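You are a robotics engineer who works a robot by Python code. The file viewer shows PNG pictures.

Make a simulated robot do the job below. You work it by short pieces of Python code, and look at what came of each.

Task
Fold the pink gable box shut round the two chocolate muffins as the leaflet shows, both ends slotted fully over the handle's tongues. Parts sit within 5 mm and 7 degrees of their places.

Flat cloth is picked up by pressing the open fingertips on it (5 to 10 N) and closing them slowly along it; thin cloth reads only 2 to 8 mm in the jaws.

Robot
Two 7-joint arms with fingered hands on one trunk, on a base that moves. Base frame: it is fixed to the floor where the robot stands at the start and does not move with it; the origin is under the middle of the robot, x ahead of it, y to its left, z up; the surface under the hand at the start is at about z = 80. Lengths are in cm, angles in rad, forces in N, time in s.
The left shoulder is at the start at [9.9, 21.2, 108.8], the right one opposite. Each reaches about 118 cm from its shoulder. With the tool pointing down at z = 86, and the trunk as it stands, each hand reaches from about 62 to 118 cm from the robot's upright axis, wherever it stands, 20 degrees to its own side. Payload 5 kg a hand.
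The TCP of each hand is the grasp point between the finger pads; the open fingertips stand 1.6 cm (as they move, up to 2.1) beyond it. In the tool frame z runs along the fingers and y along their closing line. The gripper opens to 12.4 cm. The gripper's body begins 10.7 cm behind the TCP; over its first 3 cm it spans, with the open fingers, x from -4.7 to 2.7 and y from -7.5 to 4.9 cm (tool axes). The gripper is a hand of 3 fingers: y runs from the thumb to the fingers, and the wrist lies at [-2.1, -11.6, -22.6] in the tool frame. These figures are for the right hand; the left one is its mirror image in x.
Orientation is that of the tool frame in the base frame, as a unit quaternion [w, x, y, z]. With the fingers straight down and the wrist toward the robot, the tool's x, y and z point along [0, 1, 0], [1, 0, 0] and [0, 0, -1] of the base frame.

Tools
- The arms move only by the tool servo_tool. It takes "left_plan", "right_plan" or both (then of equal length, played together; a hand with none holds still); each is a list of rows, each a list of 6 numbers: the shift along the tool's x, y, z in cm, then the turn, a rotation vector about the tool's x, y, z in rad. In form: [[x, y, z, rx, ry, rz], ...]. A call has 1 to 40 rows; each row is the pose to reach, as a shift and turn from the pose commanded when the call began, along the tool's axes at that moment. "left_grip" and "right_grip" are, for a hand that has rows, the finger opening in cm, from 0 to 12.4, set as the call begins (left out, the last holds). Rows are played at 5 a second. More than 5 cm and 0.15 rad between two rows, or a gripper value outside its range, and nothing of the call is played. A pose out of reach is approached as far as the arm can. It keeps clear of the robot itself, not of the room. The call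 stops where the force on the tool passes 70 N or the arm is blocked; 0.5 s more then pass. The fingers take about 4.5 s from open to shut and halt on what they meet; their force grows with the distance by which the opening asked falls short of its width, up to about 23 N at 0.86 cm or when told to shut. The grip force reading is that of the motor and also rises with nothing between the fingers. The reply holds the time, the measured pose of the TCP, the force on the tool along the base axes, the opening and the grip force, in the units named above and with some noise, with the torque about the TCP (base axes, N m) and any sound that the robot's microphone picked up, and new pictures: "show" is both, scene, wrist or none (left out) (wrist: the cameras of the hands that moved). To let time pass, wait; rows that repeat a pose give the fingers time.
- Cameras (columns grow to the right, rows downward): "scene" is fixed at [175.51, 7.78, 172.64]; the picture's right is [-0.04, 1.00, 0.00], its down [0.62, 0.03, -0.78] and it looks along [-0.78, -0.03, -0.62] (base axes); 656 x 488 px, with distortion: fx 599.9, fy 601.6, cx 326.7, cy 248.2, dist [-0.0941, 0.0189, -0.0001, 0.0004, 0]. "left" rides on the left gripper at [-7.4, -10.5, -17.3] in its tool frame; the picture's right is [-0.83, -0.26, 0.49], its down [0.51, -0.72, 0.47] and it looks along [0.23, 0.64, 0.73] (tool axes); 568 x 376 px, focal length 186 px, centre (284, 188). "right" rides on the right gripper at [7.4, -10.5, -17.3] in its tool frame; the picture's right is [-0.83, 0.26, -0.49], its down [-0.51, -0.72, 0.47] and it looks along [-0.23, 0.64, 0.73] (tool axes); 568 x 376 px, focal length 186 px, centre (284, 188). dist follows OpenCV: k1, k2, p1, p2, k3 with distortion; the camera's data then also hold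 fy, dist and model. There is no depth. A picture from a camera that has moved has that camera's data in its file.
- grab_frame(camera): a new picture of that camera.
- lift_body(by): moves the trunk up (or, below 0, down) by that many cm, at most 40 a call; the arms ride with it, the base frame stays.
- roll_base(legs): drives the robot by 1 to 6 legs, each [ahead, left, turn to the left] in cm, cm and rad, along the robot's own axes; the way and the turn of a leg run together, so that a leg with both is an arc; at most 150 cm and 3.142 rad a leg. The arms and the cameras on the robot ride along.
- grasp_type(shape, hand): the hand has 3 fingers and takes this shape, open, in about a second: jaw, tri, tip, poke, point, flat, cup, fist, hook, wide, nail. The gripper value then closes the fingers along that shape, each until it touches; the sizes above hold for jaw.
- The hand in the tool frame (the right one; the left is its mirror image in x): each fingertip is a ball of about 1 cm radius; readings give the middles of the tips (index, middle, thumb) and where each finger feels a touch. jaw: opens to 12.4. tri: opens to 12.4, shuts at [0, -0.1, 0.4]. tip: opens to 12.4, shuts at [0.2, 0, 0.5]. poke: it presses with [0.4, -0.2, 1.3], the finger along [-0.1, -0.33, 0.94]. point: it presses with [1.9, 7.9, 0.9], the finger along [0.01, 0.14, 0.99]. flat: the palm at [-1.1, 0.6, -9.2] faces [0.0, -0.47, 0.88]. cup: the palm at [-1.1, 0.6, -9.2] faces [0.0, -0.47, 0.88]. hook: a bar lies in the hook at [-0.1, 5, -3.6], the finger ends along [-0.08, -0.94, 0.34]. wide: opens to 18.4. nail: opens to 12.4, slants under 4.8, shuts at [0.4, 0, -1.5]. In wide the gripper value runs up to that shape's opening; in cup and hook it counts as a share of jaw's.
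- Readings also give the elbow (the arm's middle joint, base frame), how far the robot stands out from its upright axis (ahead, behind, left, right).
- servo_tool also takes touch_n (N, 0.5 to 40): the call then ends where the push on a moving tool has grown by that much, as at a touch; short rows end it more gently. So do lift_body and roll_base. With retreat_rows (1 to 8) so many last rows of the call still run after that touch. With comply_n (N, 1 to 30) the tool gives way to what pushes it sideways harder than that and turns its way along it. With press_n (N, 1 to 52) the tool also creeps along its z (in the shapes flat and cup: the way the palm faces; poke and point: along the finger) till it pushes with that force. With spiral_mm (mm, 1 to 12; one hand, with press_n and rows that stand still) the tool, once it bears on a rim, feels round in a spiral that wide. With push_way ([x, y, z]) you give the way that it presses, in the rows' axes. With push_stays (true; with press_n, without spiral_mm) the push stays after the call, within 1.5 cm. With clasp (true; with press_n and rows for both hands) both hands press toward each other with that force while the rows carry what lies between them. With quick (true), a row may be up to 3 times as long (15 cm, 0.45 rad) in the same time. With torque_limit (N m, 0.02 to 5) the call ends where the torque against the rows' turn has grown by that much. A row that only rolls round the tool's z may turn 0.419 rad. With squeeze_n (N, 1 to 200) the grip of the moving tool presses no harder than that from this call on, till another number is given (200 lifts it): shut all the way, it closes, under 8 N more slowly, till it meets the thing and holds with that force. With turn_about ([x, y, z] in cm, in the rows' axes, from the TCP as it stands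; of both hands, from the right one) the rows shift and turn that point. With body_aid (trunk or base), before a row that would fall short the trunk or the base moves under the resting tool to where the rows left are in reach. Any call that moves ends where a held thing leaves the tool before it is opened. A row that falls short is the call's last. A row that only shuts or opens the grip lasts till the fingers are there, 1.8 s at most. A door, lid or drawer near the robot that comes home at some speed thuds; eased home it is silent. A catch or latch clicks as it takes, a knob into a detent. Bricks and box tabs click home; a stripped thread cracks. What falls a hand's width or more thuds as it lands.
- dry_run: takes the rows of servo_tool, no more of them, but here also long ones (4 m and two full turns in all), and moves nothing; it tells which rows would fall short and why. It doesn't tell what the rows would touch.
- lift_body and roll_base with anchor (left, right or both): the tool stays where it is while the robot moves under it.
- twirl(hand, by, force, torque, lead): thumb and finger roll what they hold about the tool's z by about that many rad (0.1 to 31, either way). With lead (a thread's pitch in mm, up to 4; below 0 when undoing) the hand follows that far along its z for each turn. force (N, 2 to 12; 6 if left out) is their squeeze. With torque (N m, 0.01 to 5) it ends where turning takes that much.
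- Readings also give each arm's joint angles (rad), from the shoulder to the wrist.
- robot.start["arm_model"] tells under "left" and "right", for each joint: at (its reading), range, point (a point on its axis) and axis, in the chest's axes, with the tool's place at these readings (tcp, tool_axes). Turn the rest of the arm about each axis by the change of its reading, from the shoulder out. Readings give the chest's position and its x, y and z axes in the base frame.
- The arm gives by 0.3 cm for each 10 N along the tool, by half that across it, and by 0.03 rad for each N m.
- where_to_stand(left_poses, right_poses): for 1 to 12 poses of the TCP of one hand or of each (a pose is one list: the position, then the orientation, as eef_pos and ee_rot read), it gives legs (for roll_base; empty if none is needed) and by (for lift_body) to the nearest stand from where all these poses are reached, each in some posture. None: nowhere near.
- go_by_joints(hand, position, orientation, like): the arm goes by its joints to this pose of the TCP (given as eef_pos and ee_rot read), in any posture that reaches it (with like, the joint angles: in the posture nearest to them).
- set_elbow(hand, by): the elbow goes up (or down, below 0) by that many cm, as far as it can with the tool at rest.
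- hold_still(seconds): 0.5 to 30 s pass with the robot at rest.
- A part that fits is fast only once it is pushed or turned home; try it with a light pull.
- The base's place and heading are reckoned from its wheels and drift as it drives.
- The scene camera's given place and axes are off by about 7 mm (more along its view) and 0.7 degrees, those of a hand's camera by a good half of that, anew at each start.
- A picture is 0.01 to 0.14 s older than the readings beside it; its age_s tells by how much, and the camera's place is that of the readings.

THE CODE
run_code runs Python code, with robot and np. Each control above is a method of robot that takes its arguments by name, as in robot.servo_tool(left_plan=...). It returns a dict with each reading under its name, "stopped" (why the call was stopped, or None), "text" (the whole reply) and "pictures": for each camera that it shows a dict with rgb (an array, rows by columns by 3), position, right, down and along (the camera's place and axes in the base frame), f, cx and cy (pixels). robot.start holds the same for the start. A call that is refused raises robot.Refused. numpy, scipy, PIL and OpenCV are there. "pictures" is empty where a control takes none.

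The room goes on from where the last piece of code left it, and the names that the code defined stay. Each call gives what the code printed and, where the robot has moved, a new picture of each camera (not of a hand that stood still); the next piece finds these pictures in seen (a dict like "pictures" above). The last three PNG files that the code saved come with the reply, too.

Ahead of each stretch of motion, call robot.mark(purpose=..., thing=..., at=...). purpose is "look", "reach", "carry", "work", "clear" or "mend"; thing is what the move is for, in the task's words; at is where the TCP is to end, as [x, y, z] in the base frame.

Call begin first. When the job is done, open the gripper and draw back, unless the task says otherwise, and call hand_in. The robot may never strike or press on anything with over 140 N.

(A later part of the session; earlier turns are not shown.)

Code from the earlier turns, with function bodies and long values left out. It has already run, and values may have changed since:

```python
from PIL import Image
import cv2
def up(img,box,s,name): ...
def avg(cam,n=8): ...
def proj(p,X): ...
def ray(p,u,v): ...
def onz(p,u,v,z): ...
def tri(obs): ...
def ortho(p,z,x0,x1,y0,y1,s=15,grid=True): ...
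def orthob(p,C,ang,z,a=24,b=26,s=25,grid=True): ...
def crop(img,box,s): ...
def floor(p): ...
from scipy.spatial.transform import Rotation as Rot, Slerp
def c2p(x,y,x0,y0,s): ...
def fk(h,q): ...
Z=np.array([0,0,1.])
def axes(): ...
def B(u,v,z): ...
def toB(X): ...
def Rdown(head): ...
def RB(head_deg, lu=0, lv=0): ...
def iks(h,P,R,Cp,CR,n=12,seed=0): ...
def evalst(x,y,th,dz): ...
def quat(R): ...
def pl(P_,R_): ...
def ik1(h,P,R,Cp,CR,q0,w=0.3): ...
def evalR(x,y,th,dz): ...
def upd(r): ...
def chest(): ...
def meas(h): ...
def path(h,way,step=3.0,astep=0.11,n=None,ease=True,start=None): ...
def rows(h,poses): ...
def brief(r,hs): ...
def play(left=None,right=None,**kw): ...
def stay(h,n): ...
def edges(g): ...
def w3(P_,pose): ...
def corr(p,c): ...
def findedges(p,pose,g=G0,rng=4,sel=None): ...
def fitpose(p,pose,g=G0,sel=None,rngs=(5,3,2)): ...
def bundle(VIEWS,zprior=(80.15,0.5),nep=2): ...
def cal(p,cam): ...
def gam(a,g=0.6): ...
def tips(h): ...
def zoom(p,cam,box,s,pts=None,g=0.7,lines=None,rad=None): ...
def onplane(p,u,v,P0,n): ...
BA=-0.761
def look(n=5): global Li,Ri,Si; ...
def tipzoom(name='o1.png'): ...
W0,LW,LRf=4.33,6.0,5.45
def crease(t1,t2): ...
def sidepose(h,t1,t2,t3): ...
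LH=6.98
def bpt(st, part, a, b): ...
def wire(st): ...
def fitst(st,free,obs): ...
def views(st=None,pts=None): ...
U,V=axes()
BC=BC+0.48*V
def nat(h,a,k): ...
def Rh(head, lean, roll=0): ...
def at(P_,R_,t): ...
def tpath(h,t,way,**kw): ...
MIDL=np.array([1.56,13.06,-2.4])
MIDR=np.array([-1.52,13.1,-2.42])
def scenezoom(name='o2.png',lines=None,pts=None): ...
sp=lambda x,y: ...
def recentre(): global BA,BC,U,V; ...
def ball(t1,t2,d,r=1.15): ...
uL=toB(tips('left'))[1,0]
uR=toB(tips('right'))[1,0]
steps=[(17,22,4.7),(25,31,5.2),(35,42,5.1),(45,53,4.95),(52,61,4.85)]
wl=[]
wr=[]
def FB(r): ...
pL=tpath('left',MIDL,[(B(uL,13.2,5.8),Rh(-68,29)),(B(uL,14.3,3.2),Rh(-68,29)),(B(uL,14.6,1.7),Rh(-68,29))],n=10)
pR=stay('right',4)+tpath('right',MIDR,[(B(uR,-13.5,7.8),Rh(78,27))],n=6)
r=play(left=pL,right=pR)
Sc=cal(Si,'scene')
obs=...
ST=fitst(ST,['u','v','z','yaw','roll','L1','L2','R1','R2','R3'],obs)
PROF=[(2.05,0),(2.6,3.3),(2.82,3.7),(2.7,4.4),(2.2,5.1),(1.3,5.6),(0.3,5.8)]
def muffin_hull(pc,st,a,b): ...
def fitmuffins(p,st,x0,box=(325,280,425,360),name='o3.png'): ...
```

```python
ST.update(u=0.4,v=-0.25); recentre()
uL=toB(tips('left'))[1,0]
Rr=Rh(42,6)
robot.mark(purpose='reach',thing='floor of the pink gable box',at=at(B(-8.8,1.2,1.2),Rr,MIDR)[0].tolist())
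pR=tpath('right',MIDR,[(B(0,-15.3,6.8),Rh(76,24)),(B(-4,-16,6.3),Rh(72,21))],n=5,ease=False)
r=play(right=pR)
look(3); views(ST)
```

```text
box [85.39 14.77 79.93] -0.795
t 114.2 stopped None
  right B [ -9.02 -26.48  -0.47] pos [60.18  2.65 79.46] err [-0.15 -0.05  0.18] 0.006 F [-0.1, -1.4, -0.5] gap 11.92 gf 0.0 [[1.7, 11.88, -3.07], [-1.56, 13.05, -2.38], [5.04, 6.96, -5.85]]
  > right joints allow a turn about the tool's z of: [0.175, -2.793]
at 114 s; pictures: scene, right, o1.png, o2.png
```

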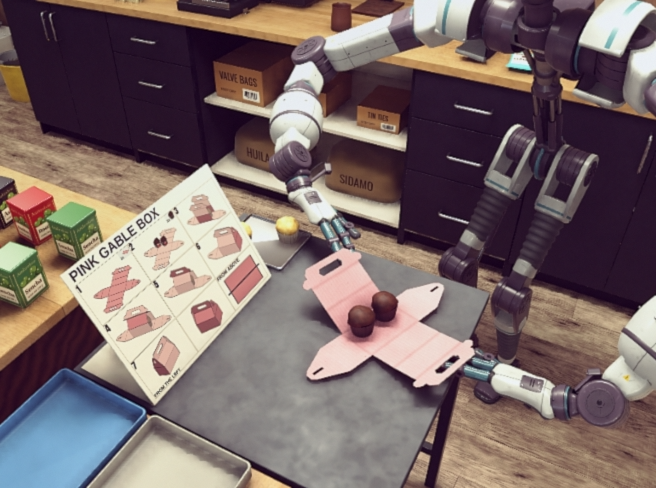

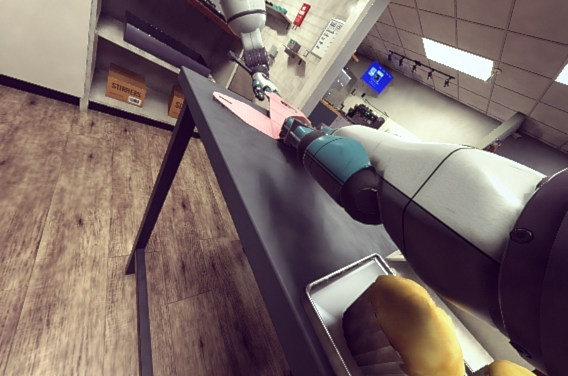

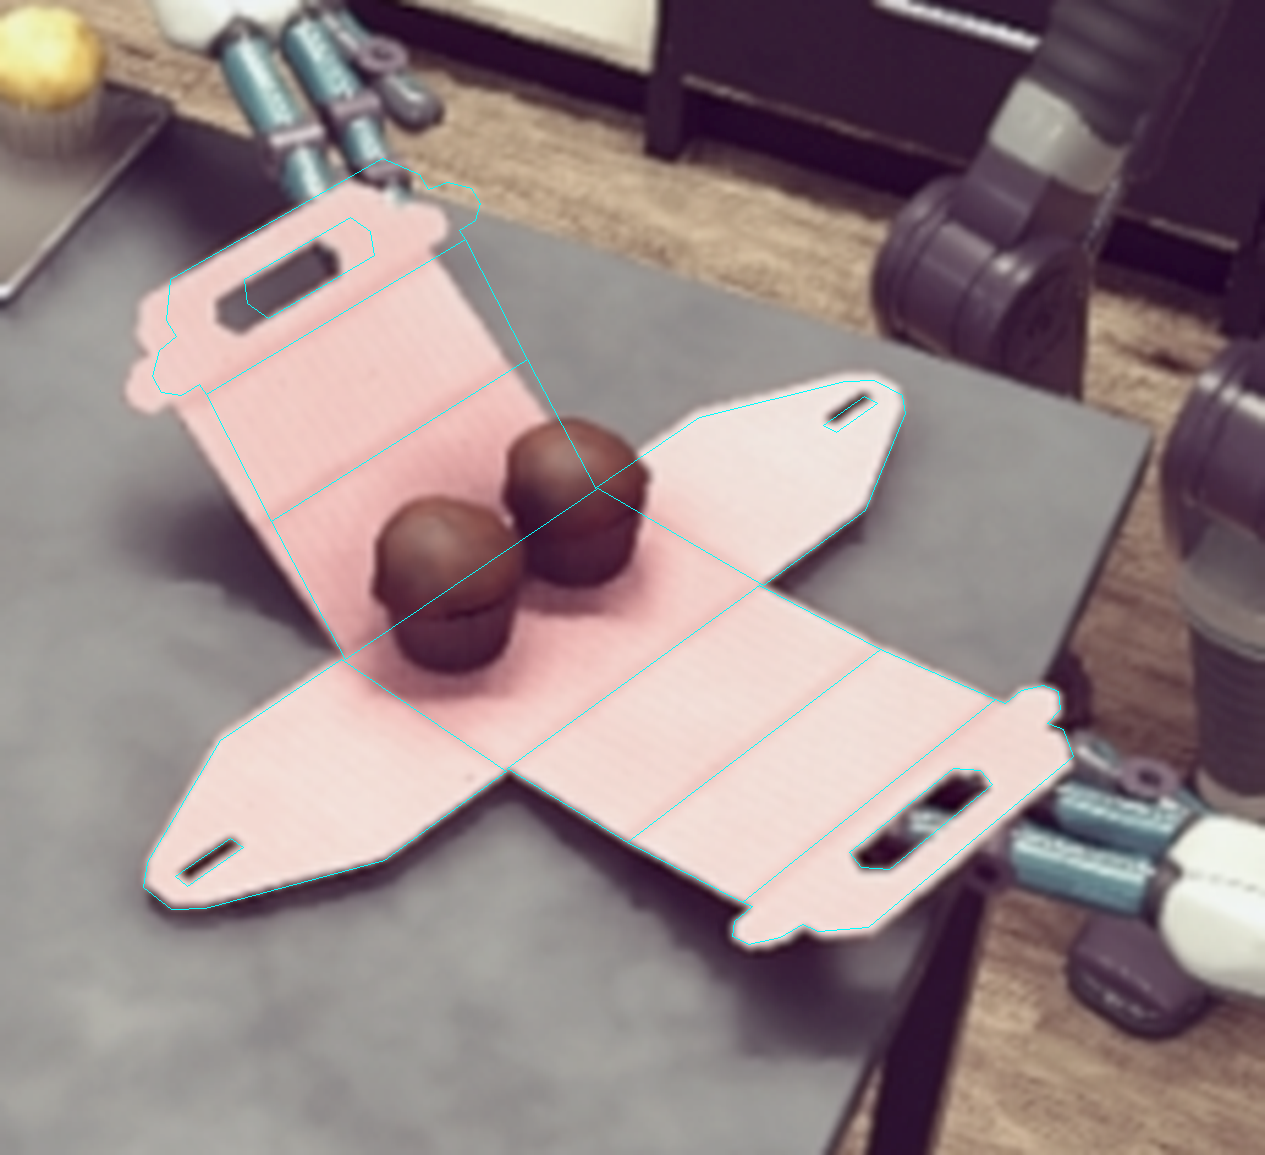

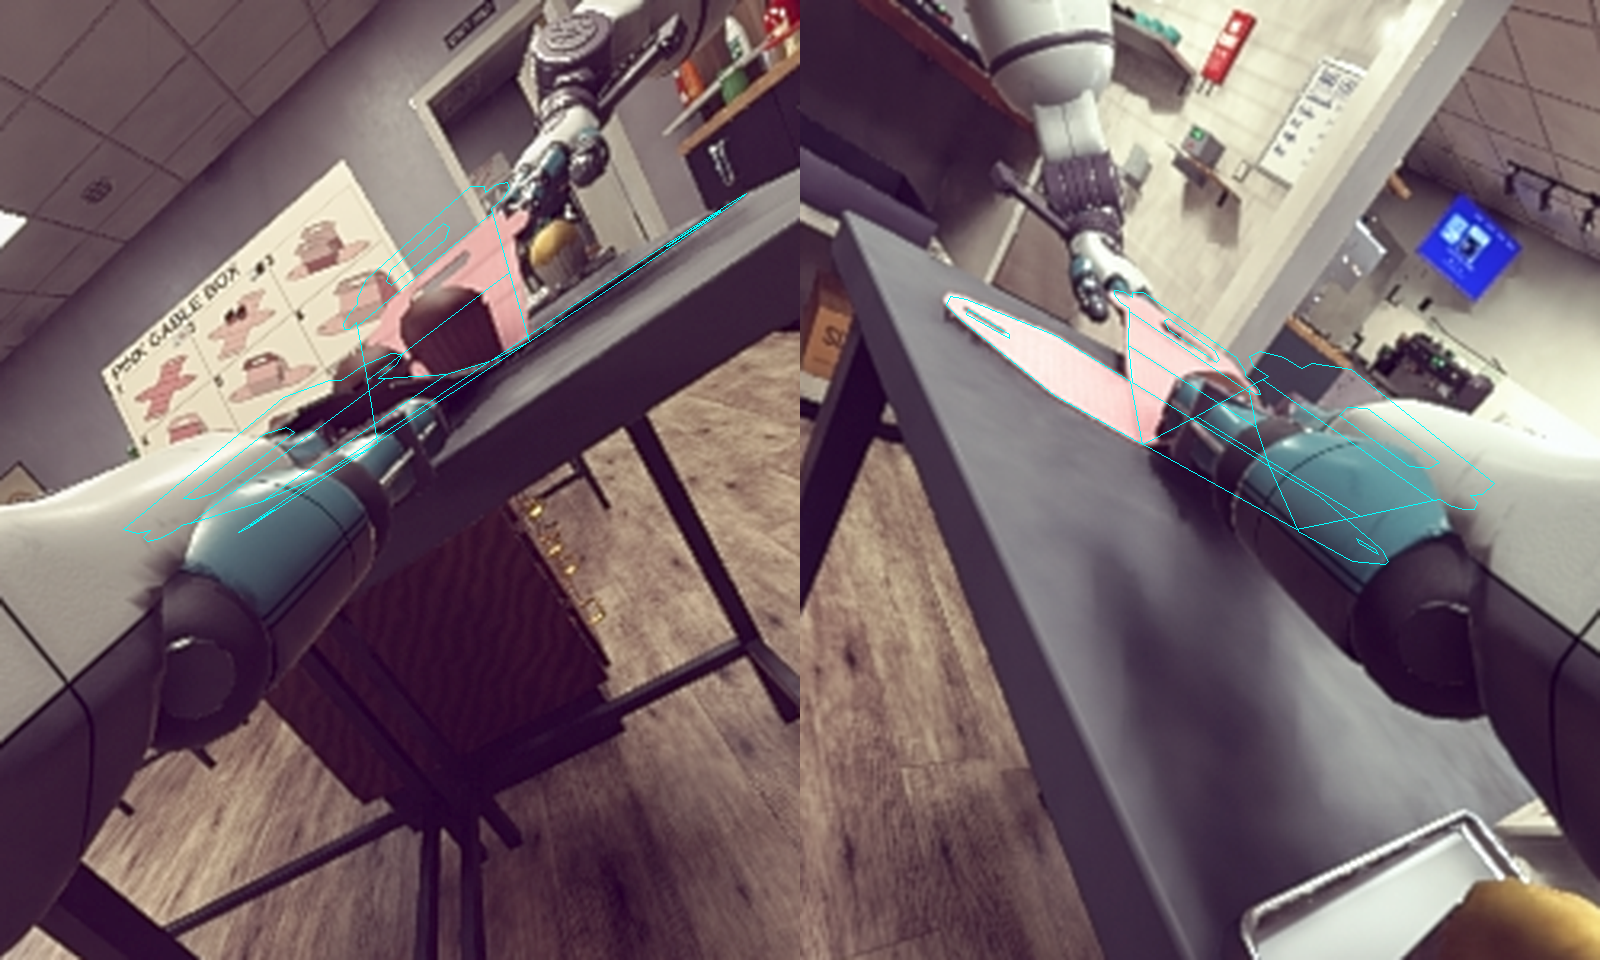

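```python
pR=tpath('right',MIDR,[(B(-5.5,-15.3,3.3),Rh(68,11))],n=5)
r=play(right=pR)
look(3); views(ST)
```

```text
t 115.5 stopped None
  right B [-11.52 -26.32  -1.59] pos [58.54  4.55 78.34] err [-0.05 -0.09 -0.01] 0.008 F [0.4, -0.5, 0.4] gap 11.92 gf 0.1 [[1.7, 11.88, -3.07], [-1.56, 13.05, -2.38], [5.04, 6.96, -5.85]]
  > right joints allow a turn about the tool's z of: [2.269, -3.142]
at 116 s; pictures: scene, right, o1.png, o2.png
```

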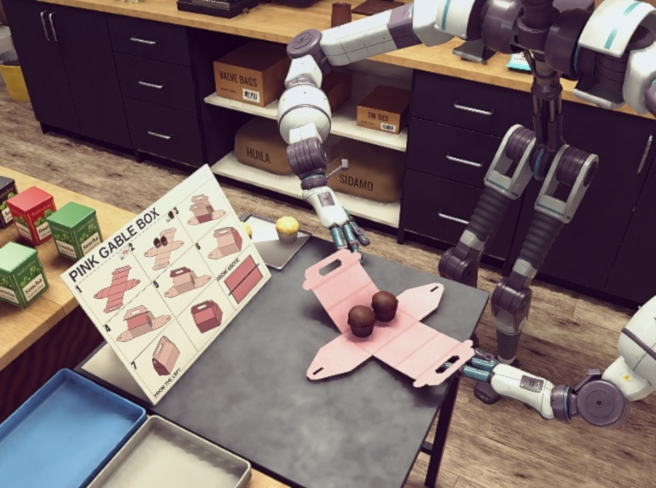

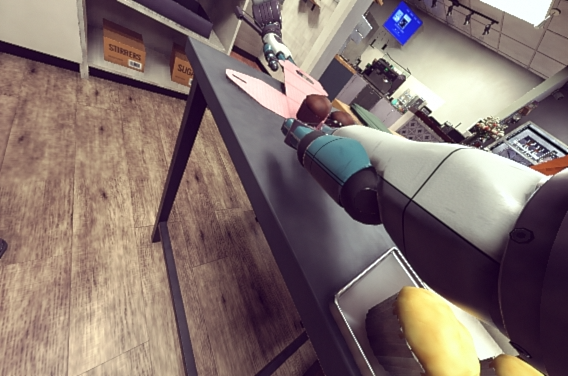

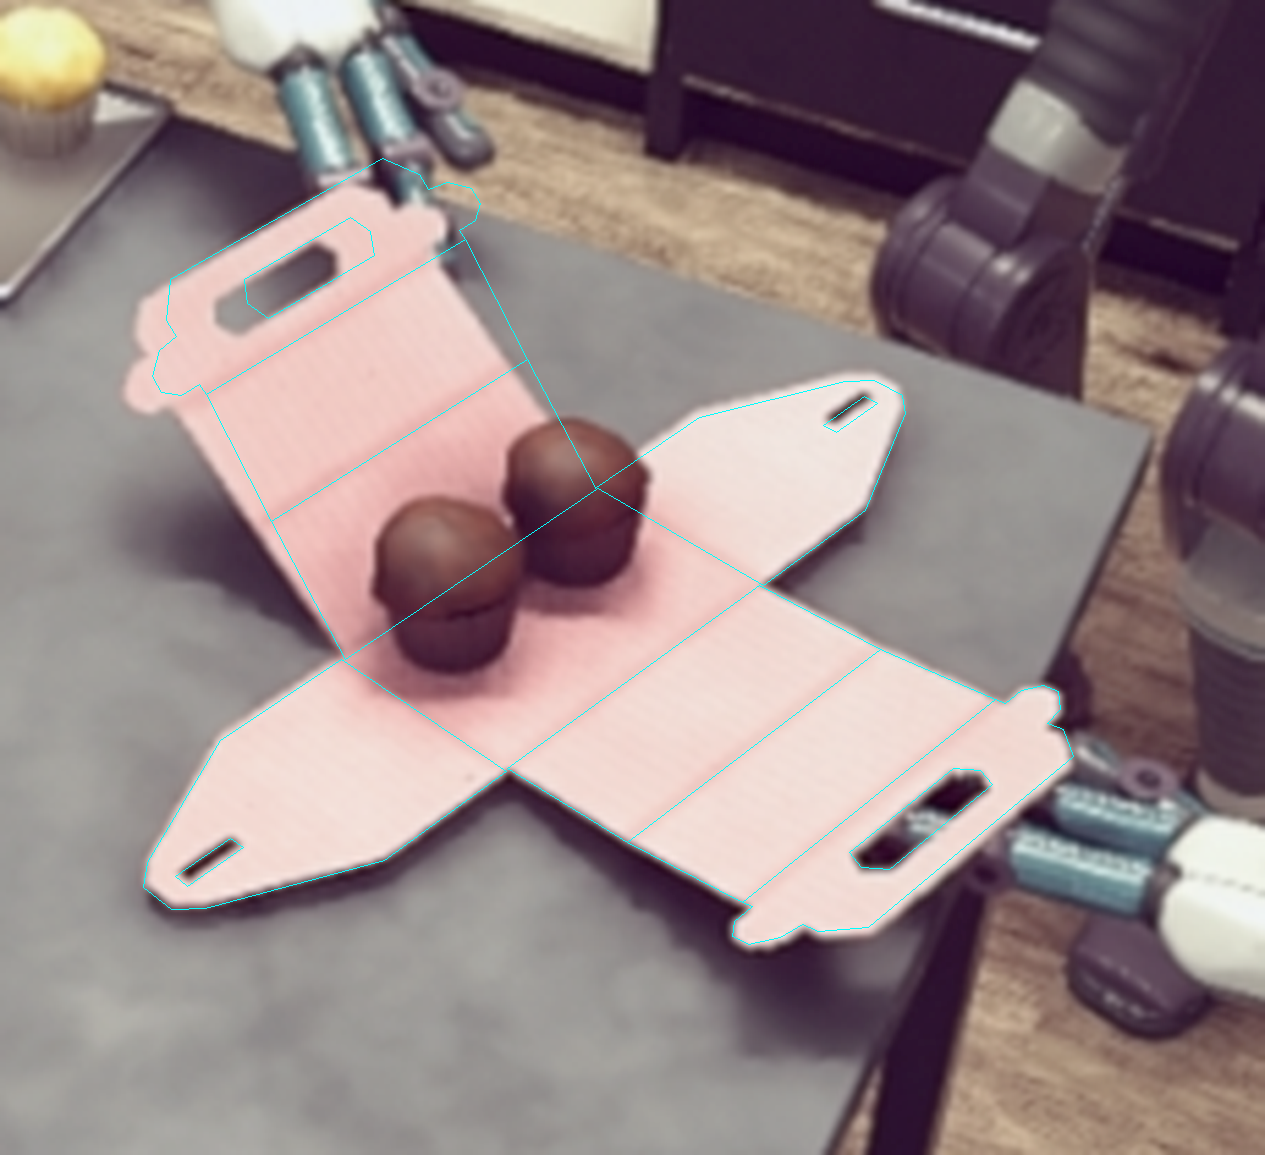

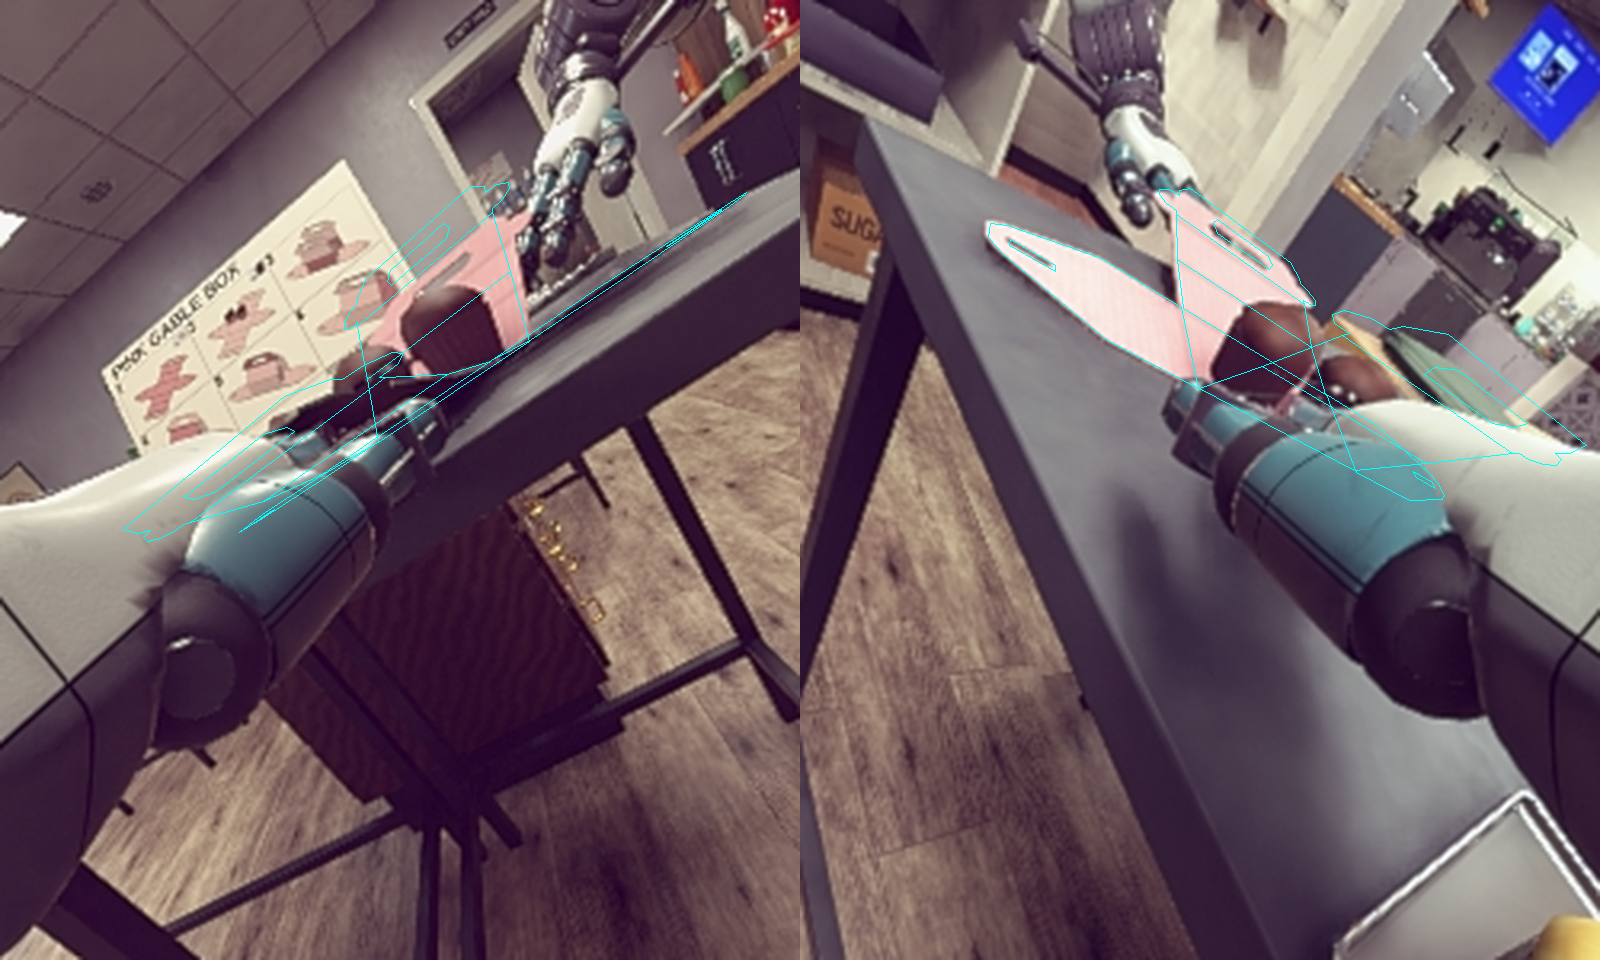

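```python
Rr=Rh(40,7)
pR=tpath('right',MIDR,[(B(-10.3,-13.8,3.8),Rh(58,10)),(B(-10.5,-4,4),Rh(44,8)),(B(-8.9,1.0,2.7),Rr)],step=2.4,astep=0.09)
print(robot.dry_run(right_plan=rows('right',pR))['text'])
r=play(right=pR)
robot.mark(purpose='work',thing='floor of the pink gable box',at=at(B(-8.9,1.0,1.2),Rr,MIDR)[0].tolist())
r=play(right=tpath('right',MIDR,[(B(-8.9,1.0,1.3),Rr)],n=5),touch_n=3)
dn=(Rr.T@(-Z)).tolist()
r=play(right=stay('right',4),press_n=5,push_way=dn,push_stays=True)
print(np.round(toB(tips('right')),2),np.round(toB(tips('left')),2))
look(3); ST.update(roll=0,z=0,R1=40,R2=40,R3=38,L1=12,L2=19,L3=19); views(ST)
```

```text
every row is in reach
right fingertips at the last pose, as now bent (base frame): [[78.8, 25.0, 83.0], [79.8, 21.8, 82.6], [73.9, 29.0, 85.2]]
t 118.0 stopped None
  right B [-19.67  -6.24  -1.48] pos [67.16 24.43 78.45] err [-0.21 -0.12 -0.18] 0.002 F [-0.3, -0.8, 0.3] gap 11.92 gf 0.0 [[1.7, 11.88, -3.07], [-1.56, 13.05, -2.38], [5.04, 6.96, -5.85]]
  > right joints allow a turn about the tool's z of: [2.094, -4.712]
t 119.5 stopped None
  right B [-19.58  -6.27  -2.73] pos [67.2  24.34 77.2 ] err [-0.17 -0.21 -0.03] 0.007 F [-1.3, 0.4, 1.3] gap 11.92 gf 0.1 [[1.7, 11.88, -3.07], [-1.55, 13.25, -2.56], [5.04, 6.96, -5.85]]
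  > left_touch: [-, [1.37, 9.82, -7.24], -]
  > right_touch: [-, [-1.46, 13.13, -1.71], -]
  > right joints allow a turn about the tool's z of: [2.094, -4.712]
t 121.0 stopped None
  right B [-19.61  -6.15  -3.03] pos [67.27 24.45 76.9 ] err [-0.1  -0.1  -0.33] 0.007 F [0.8, 0.9, 0.9] gap 11.92 gf 0.0 [[1.7, 11.88, -3.07], [-1.51, 13.23, -2.47], [5.04, 6.96, -5.85]]
  > left_touch: [-, [1.45, 12.31, -4.6], -]
  > right_still pressing with: 5
  > right_touch: [-, [-1.5, 13.09, -1.7], -]
  > right joints allow a turn about the tool's z of: [2.094, -4.712]
[[-12.     2.5    1.54]
 [ -8.85   0.96   1.12]
 [-18.16   1.68   3.66]] [[-2.88 14.84  1.71]
 [ 0.56 14.75  1.8 ]
 [-8.42 18.76  1.72]]
at 121 s; pictures: scene, right, o1.png, o2.png
```

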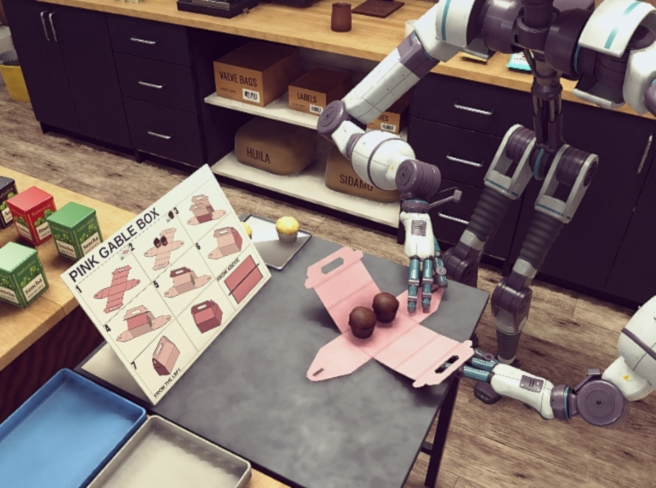

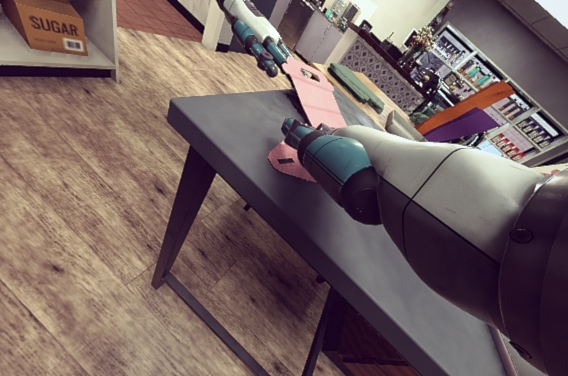

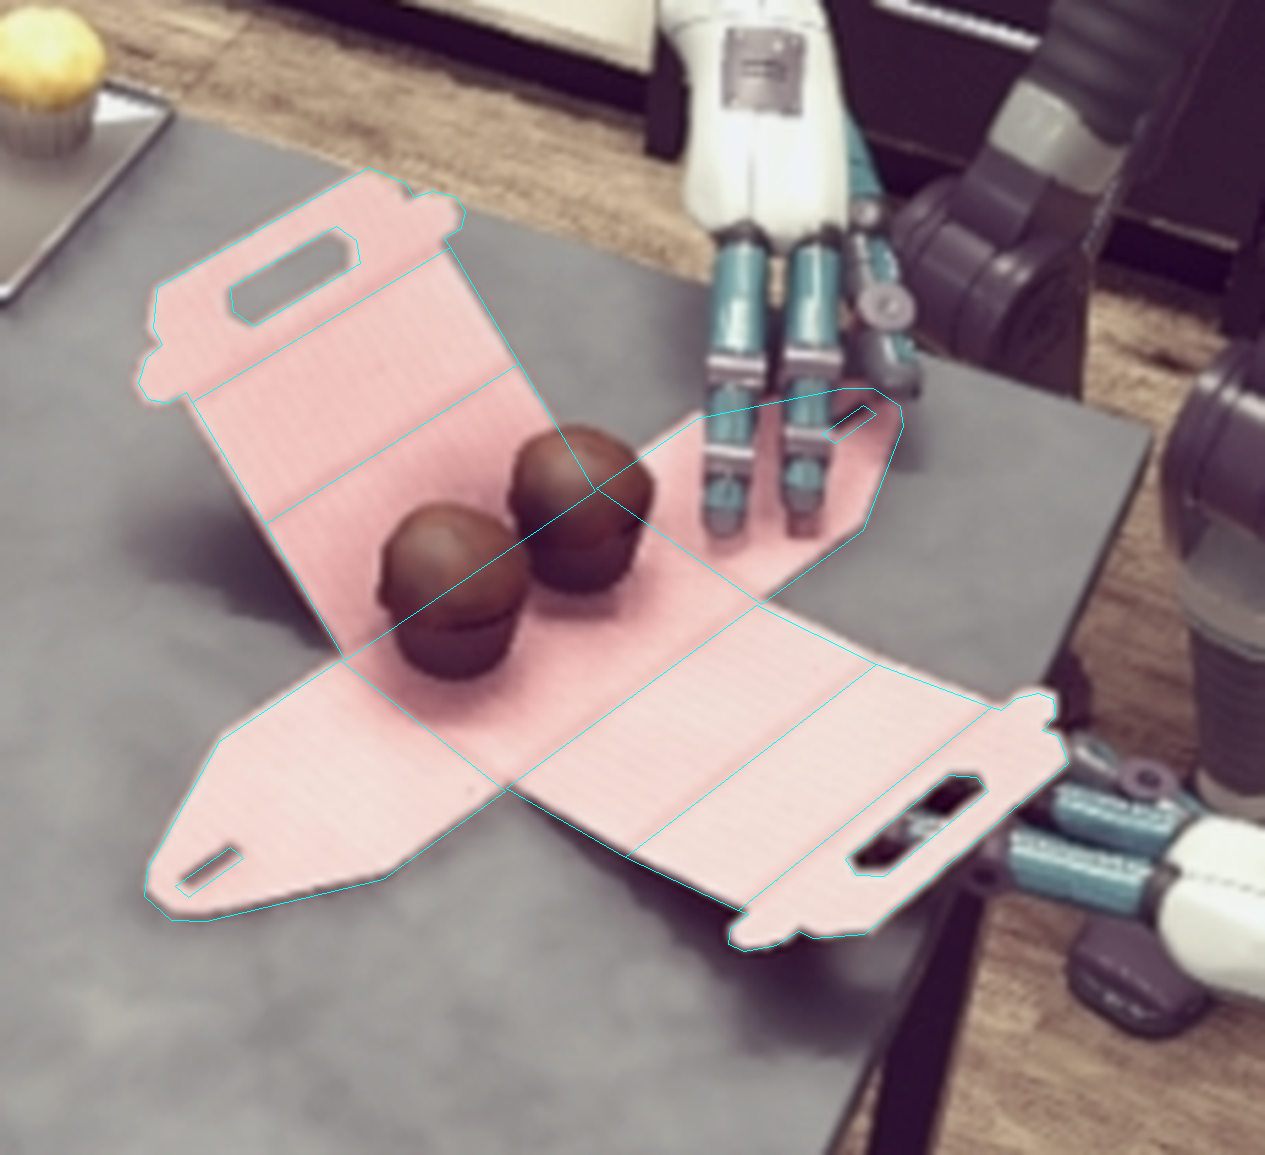

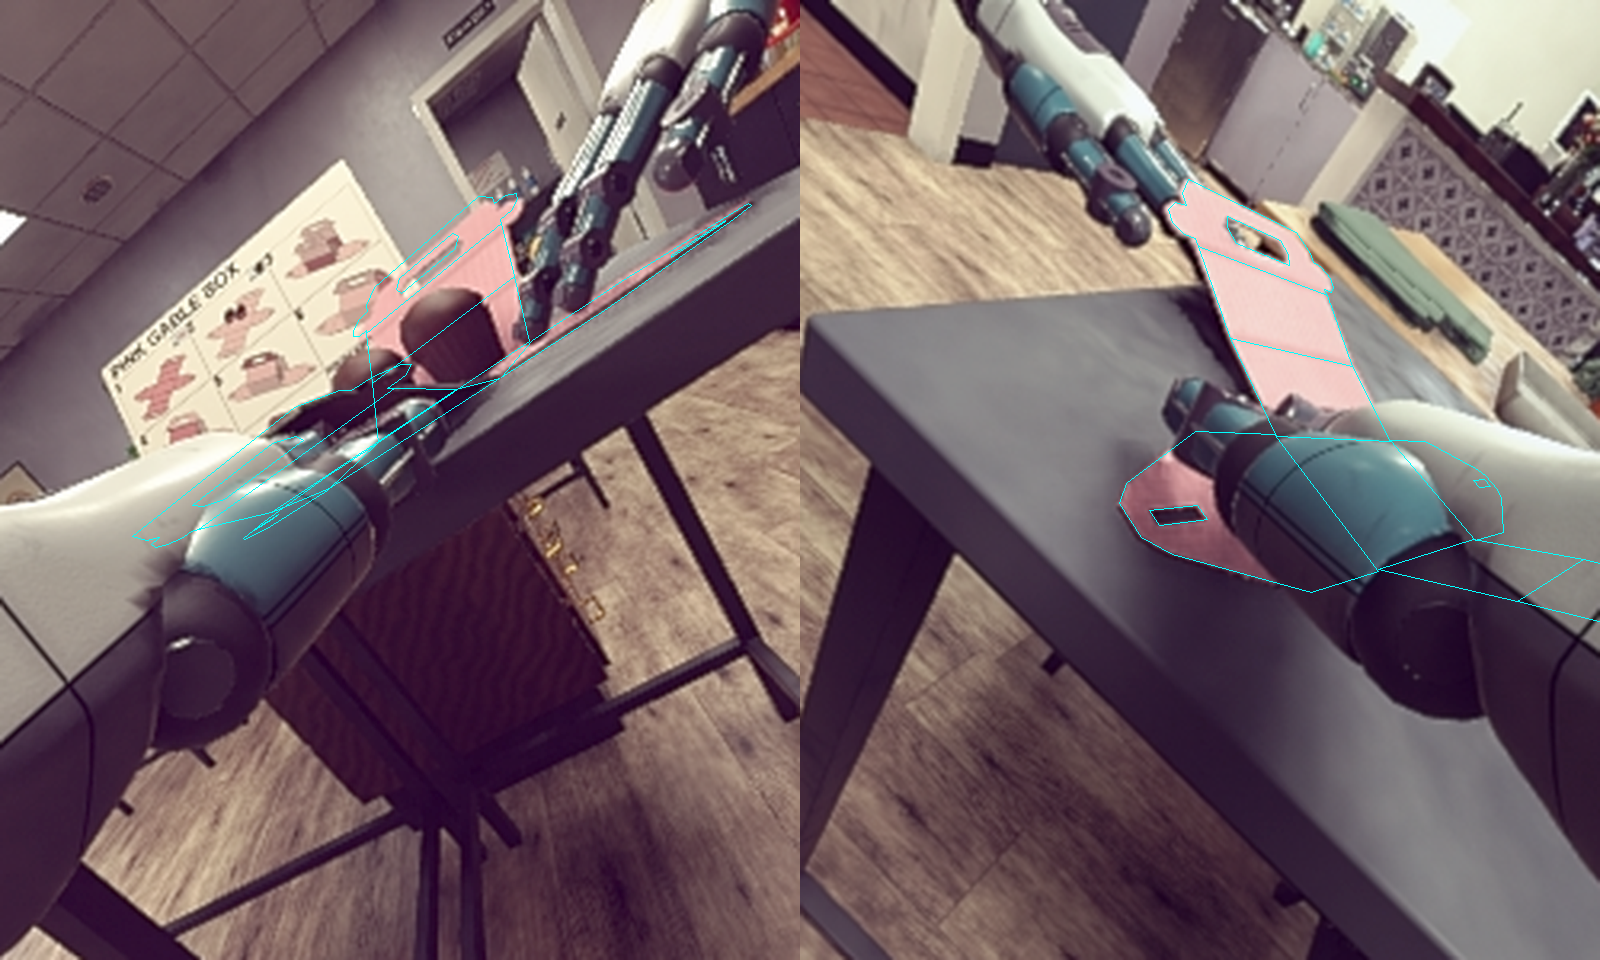

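```python
r=play(right=stay('right',3),press_n=7,push_way=dn,push_stays=True)
steps=[(17,23,4.7),(26,33,5.0),(38,45,4.9),(52,59,4.7),(66,73,4.5),(80,87,4.3),(93,100,4.2),(105,112,4.1)]
wl=[]
for i,(a,b,d) in enumerate(steps):
    v,z=ball(a,b,d,1.2); wl.append((B(0.5-0.1*i,v,z),Rh(-68,29-1.2*i)))
robot.mark(purpose='work',thing='left side of the pink gable box',at=at(*wl[-1],MIDL)[0].tolist())
pL=tpath('left',MIDL,wl,n=16)
print(robot.dry_run(left_plan=rows('left',pL))['text'])
r=play(left=pL[:8]); FB(r)
look(2); ST.update(L1=50,L2=57,L3=57); views(ST)
```

```text
t 122.1 stopped None
  right B [-19.74  -6.17  -3.31] pos [67.16 24.53 76.62] err [-0.11  0.08 -0.28] 0.01 F [1.2, -0.9, 4.0] gap 11.92 gf 0.1 [[1.7, 11.88, -3.07], [-1.51, 13.23, -2.47], [5.04, 6.96, -5.85]]
  > left_touch: [-, [1.28, 12.59, -4.73], -]
  > right_still pressing with: 7
  > right_touch: [-, [-1.55, 13.18, -1.84], -]
  > right joints allow a turn about the tool's z of: [2.094, -4.712]
every row is in reach
left fingertips at the last pose, as now bent (base frame): [[84.7, 18.9, 90.2], [87.0, 16.4, 90.1], [83.7, 25.5, 91.1]]
t 124.3 stopped None
  left B [-5.26 20.11  1.09] pos [96.06 32.61 81.02] err [ 0.02 -0.09  0.01] 0.002 F [0.2, 0.7, -0.4] gap 0.01 gf 0.1 [[-1.59, 11.87, -3.04], [1.48, 13.04, -2.43], [-5.14, 6.87, -5.79]]
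  > left_touch: [-, [1.08, 14.14, -2.27], -]
  > right_still pressing with: 7
  > right_touch: [-, [-1.51, 13.0, -1.72], -]
  > left joints allow a turn about the tool's z of: [6.283, -3.491]
left F box [-0.36  0.63 -0.4 ]
right F box [-0.7 -1.   7.9]
at 124 s; pictures: scene, right, left, o1.png, o2.png
```

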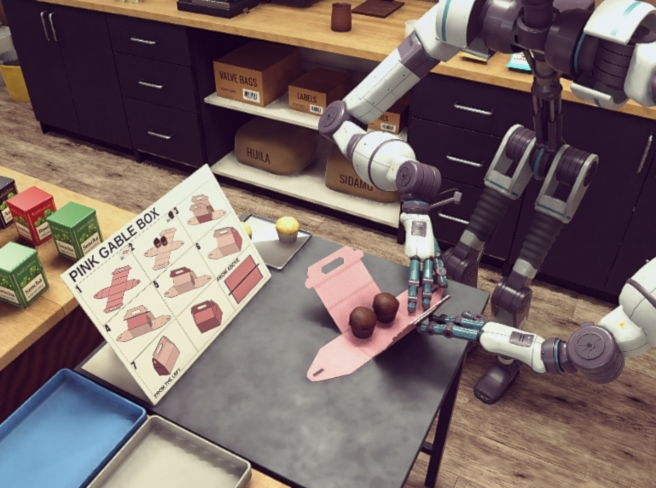

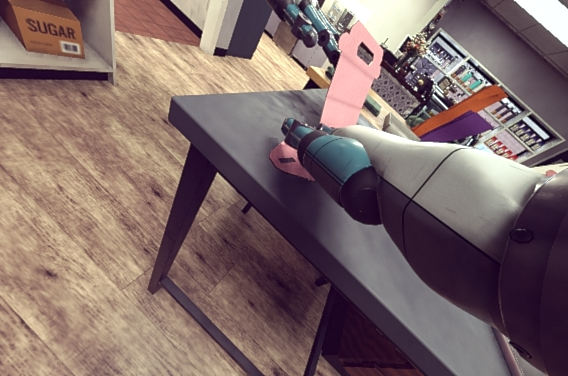

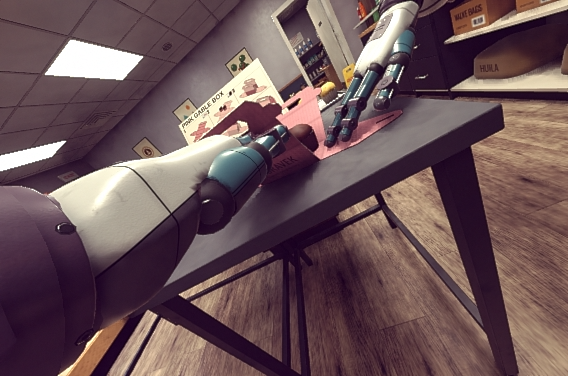

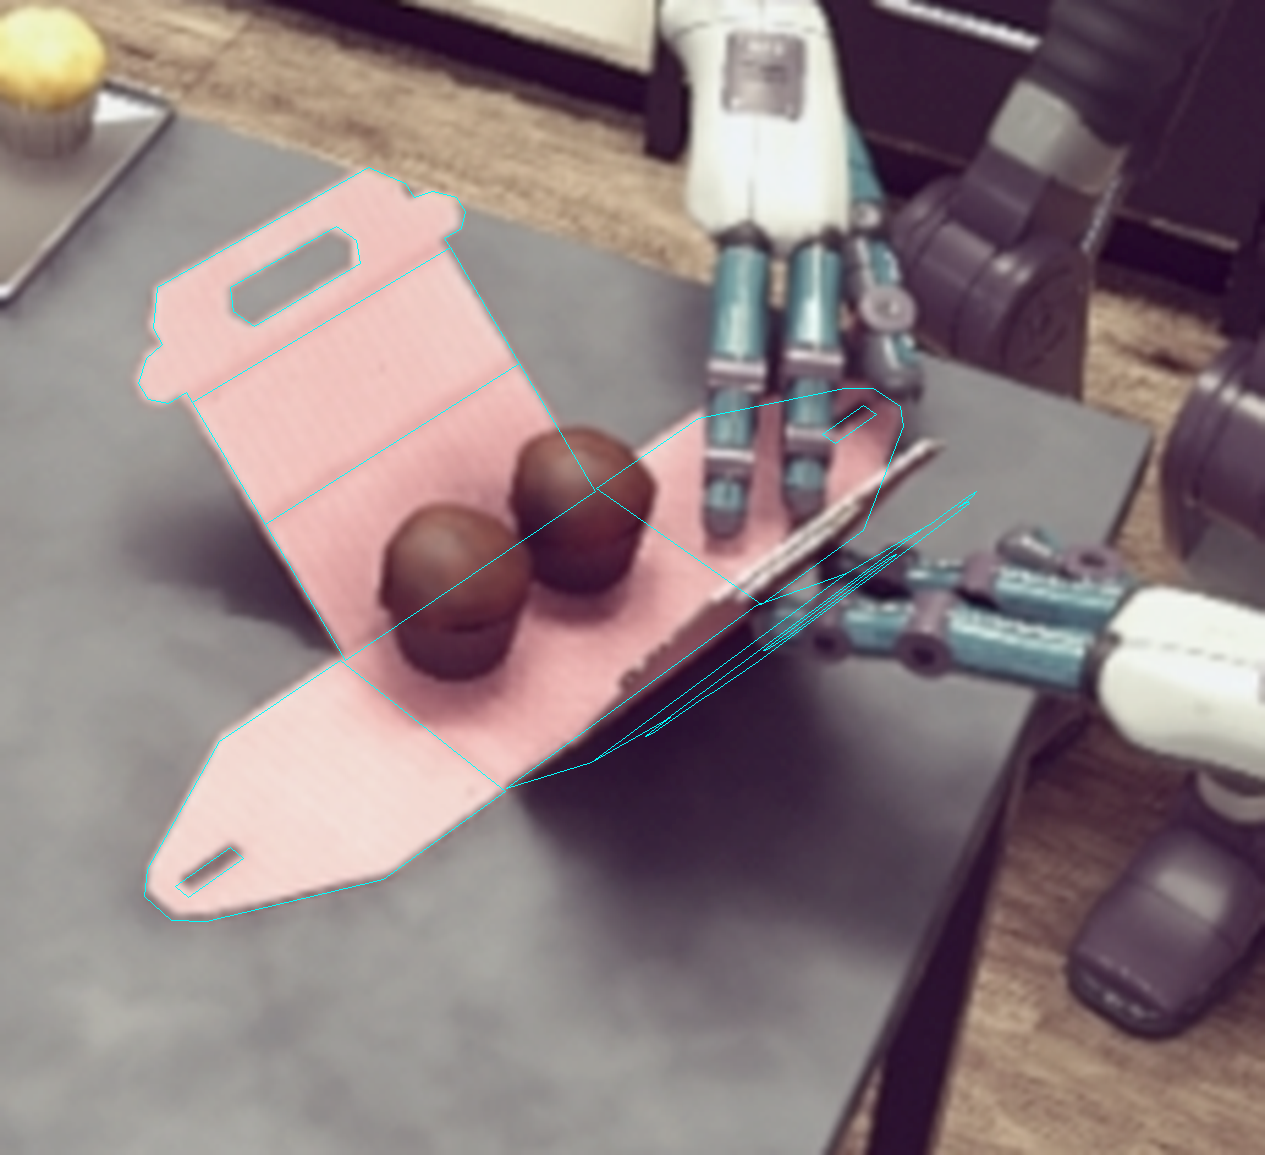

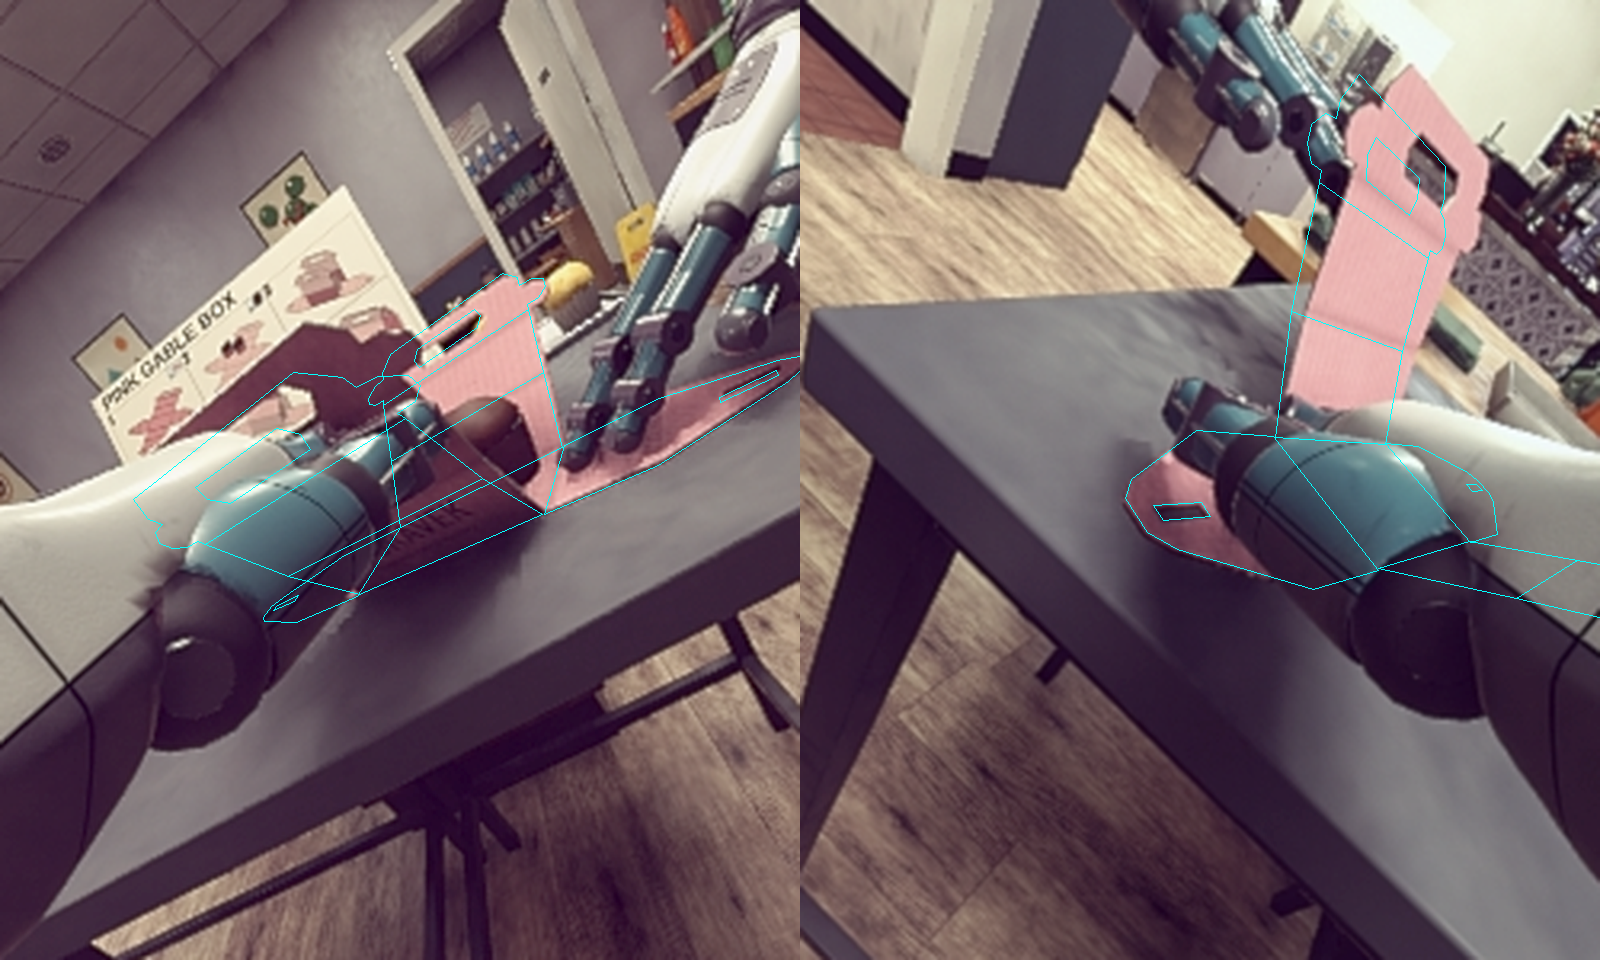

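```python
r=play(left=pL[8:]+pL[-1:]*3); FB(r)
look(2); ST.update(L1=105,L2=112,L3=112); views(ST); import shutil; shutil.copy('o1.png','o3.png')
robot.mark(purpose='clear',thing='left side of the pink gable box',at=at(B(0,14,10),Rh(-78,22),MIDL)[0].tolist())
pL=tpath('left',MIDL,[(B(0,5.5,10.5),Rh(-69,21)),(B(0,10,10),Rh(-73,22)),(B(0,14.5,9.5),Rh(-80,22))],n=9)
r=play(left=pL)
look(3); ST.update(L1=60,L2=60,L3=60); views(ST)
```

```text
t 127.1 stopped None
  left B [-5.86 12.29  3.31] pos [90.06 27.56 83.24] err [ 0.02 -0.05  0.01] 0.011 F [0.6, 1.1, -0.4] gap 0.01 gf 0.1 [[-1.59, 11.87, -3.04], [1.4, 13.01, -2.43], [-5.14, 6.87, -5.79]]
  > left_touch: [-, [0.89, 14.04, -2.11], -]
  > right_still pressing with: 7
  > right_touch: [-, [-1.49, 13.04, -1.68], -]
  > left joints allow a turn about the tool's z of: [6.283, -3.142]
left F box [0.2  0.52 0.27]
right F box [ 0.57 -0.02  7.05]
t 129.4 stopped None
  left B [-3.49 25.14  2.3 ] pos [100.89  34.87  82.23] err [-0.09 -0.08 -0.08] 0.003 F [0.0, 0.4, -0.9] gap 0.01 gf 0.0 [[-1.59, 11.87, -3.04], [1.46, 13.06, -2.37], [-5.14, 6.87, -5.79]]
  > right_still pressing with: 7
  > right_touch: [-, [-1.56, 12.96, -1.69], -]
  > left joints allow a turn about the tool's z of: [5.76, -4.363]
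at 129 s; pictures: scene, left, o3.png, o1.png, o2.png
```

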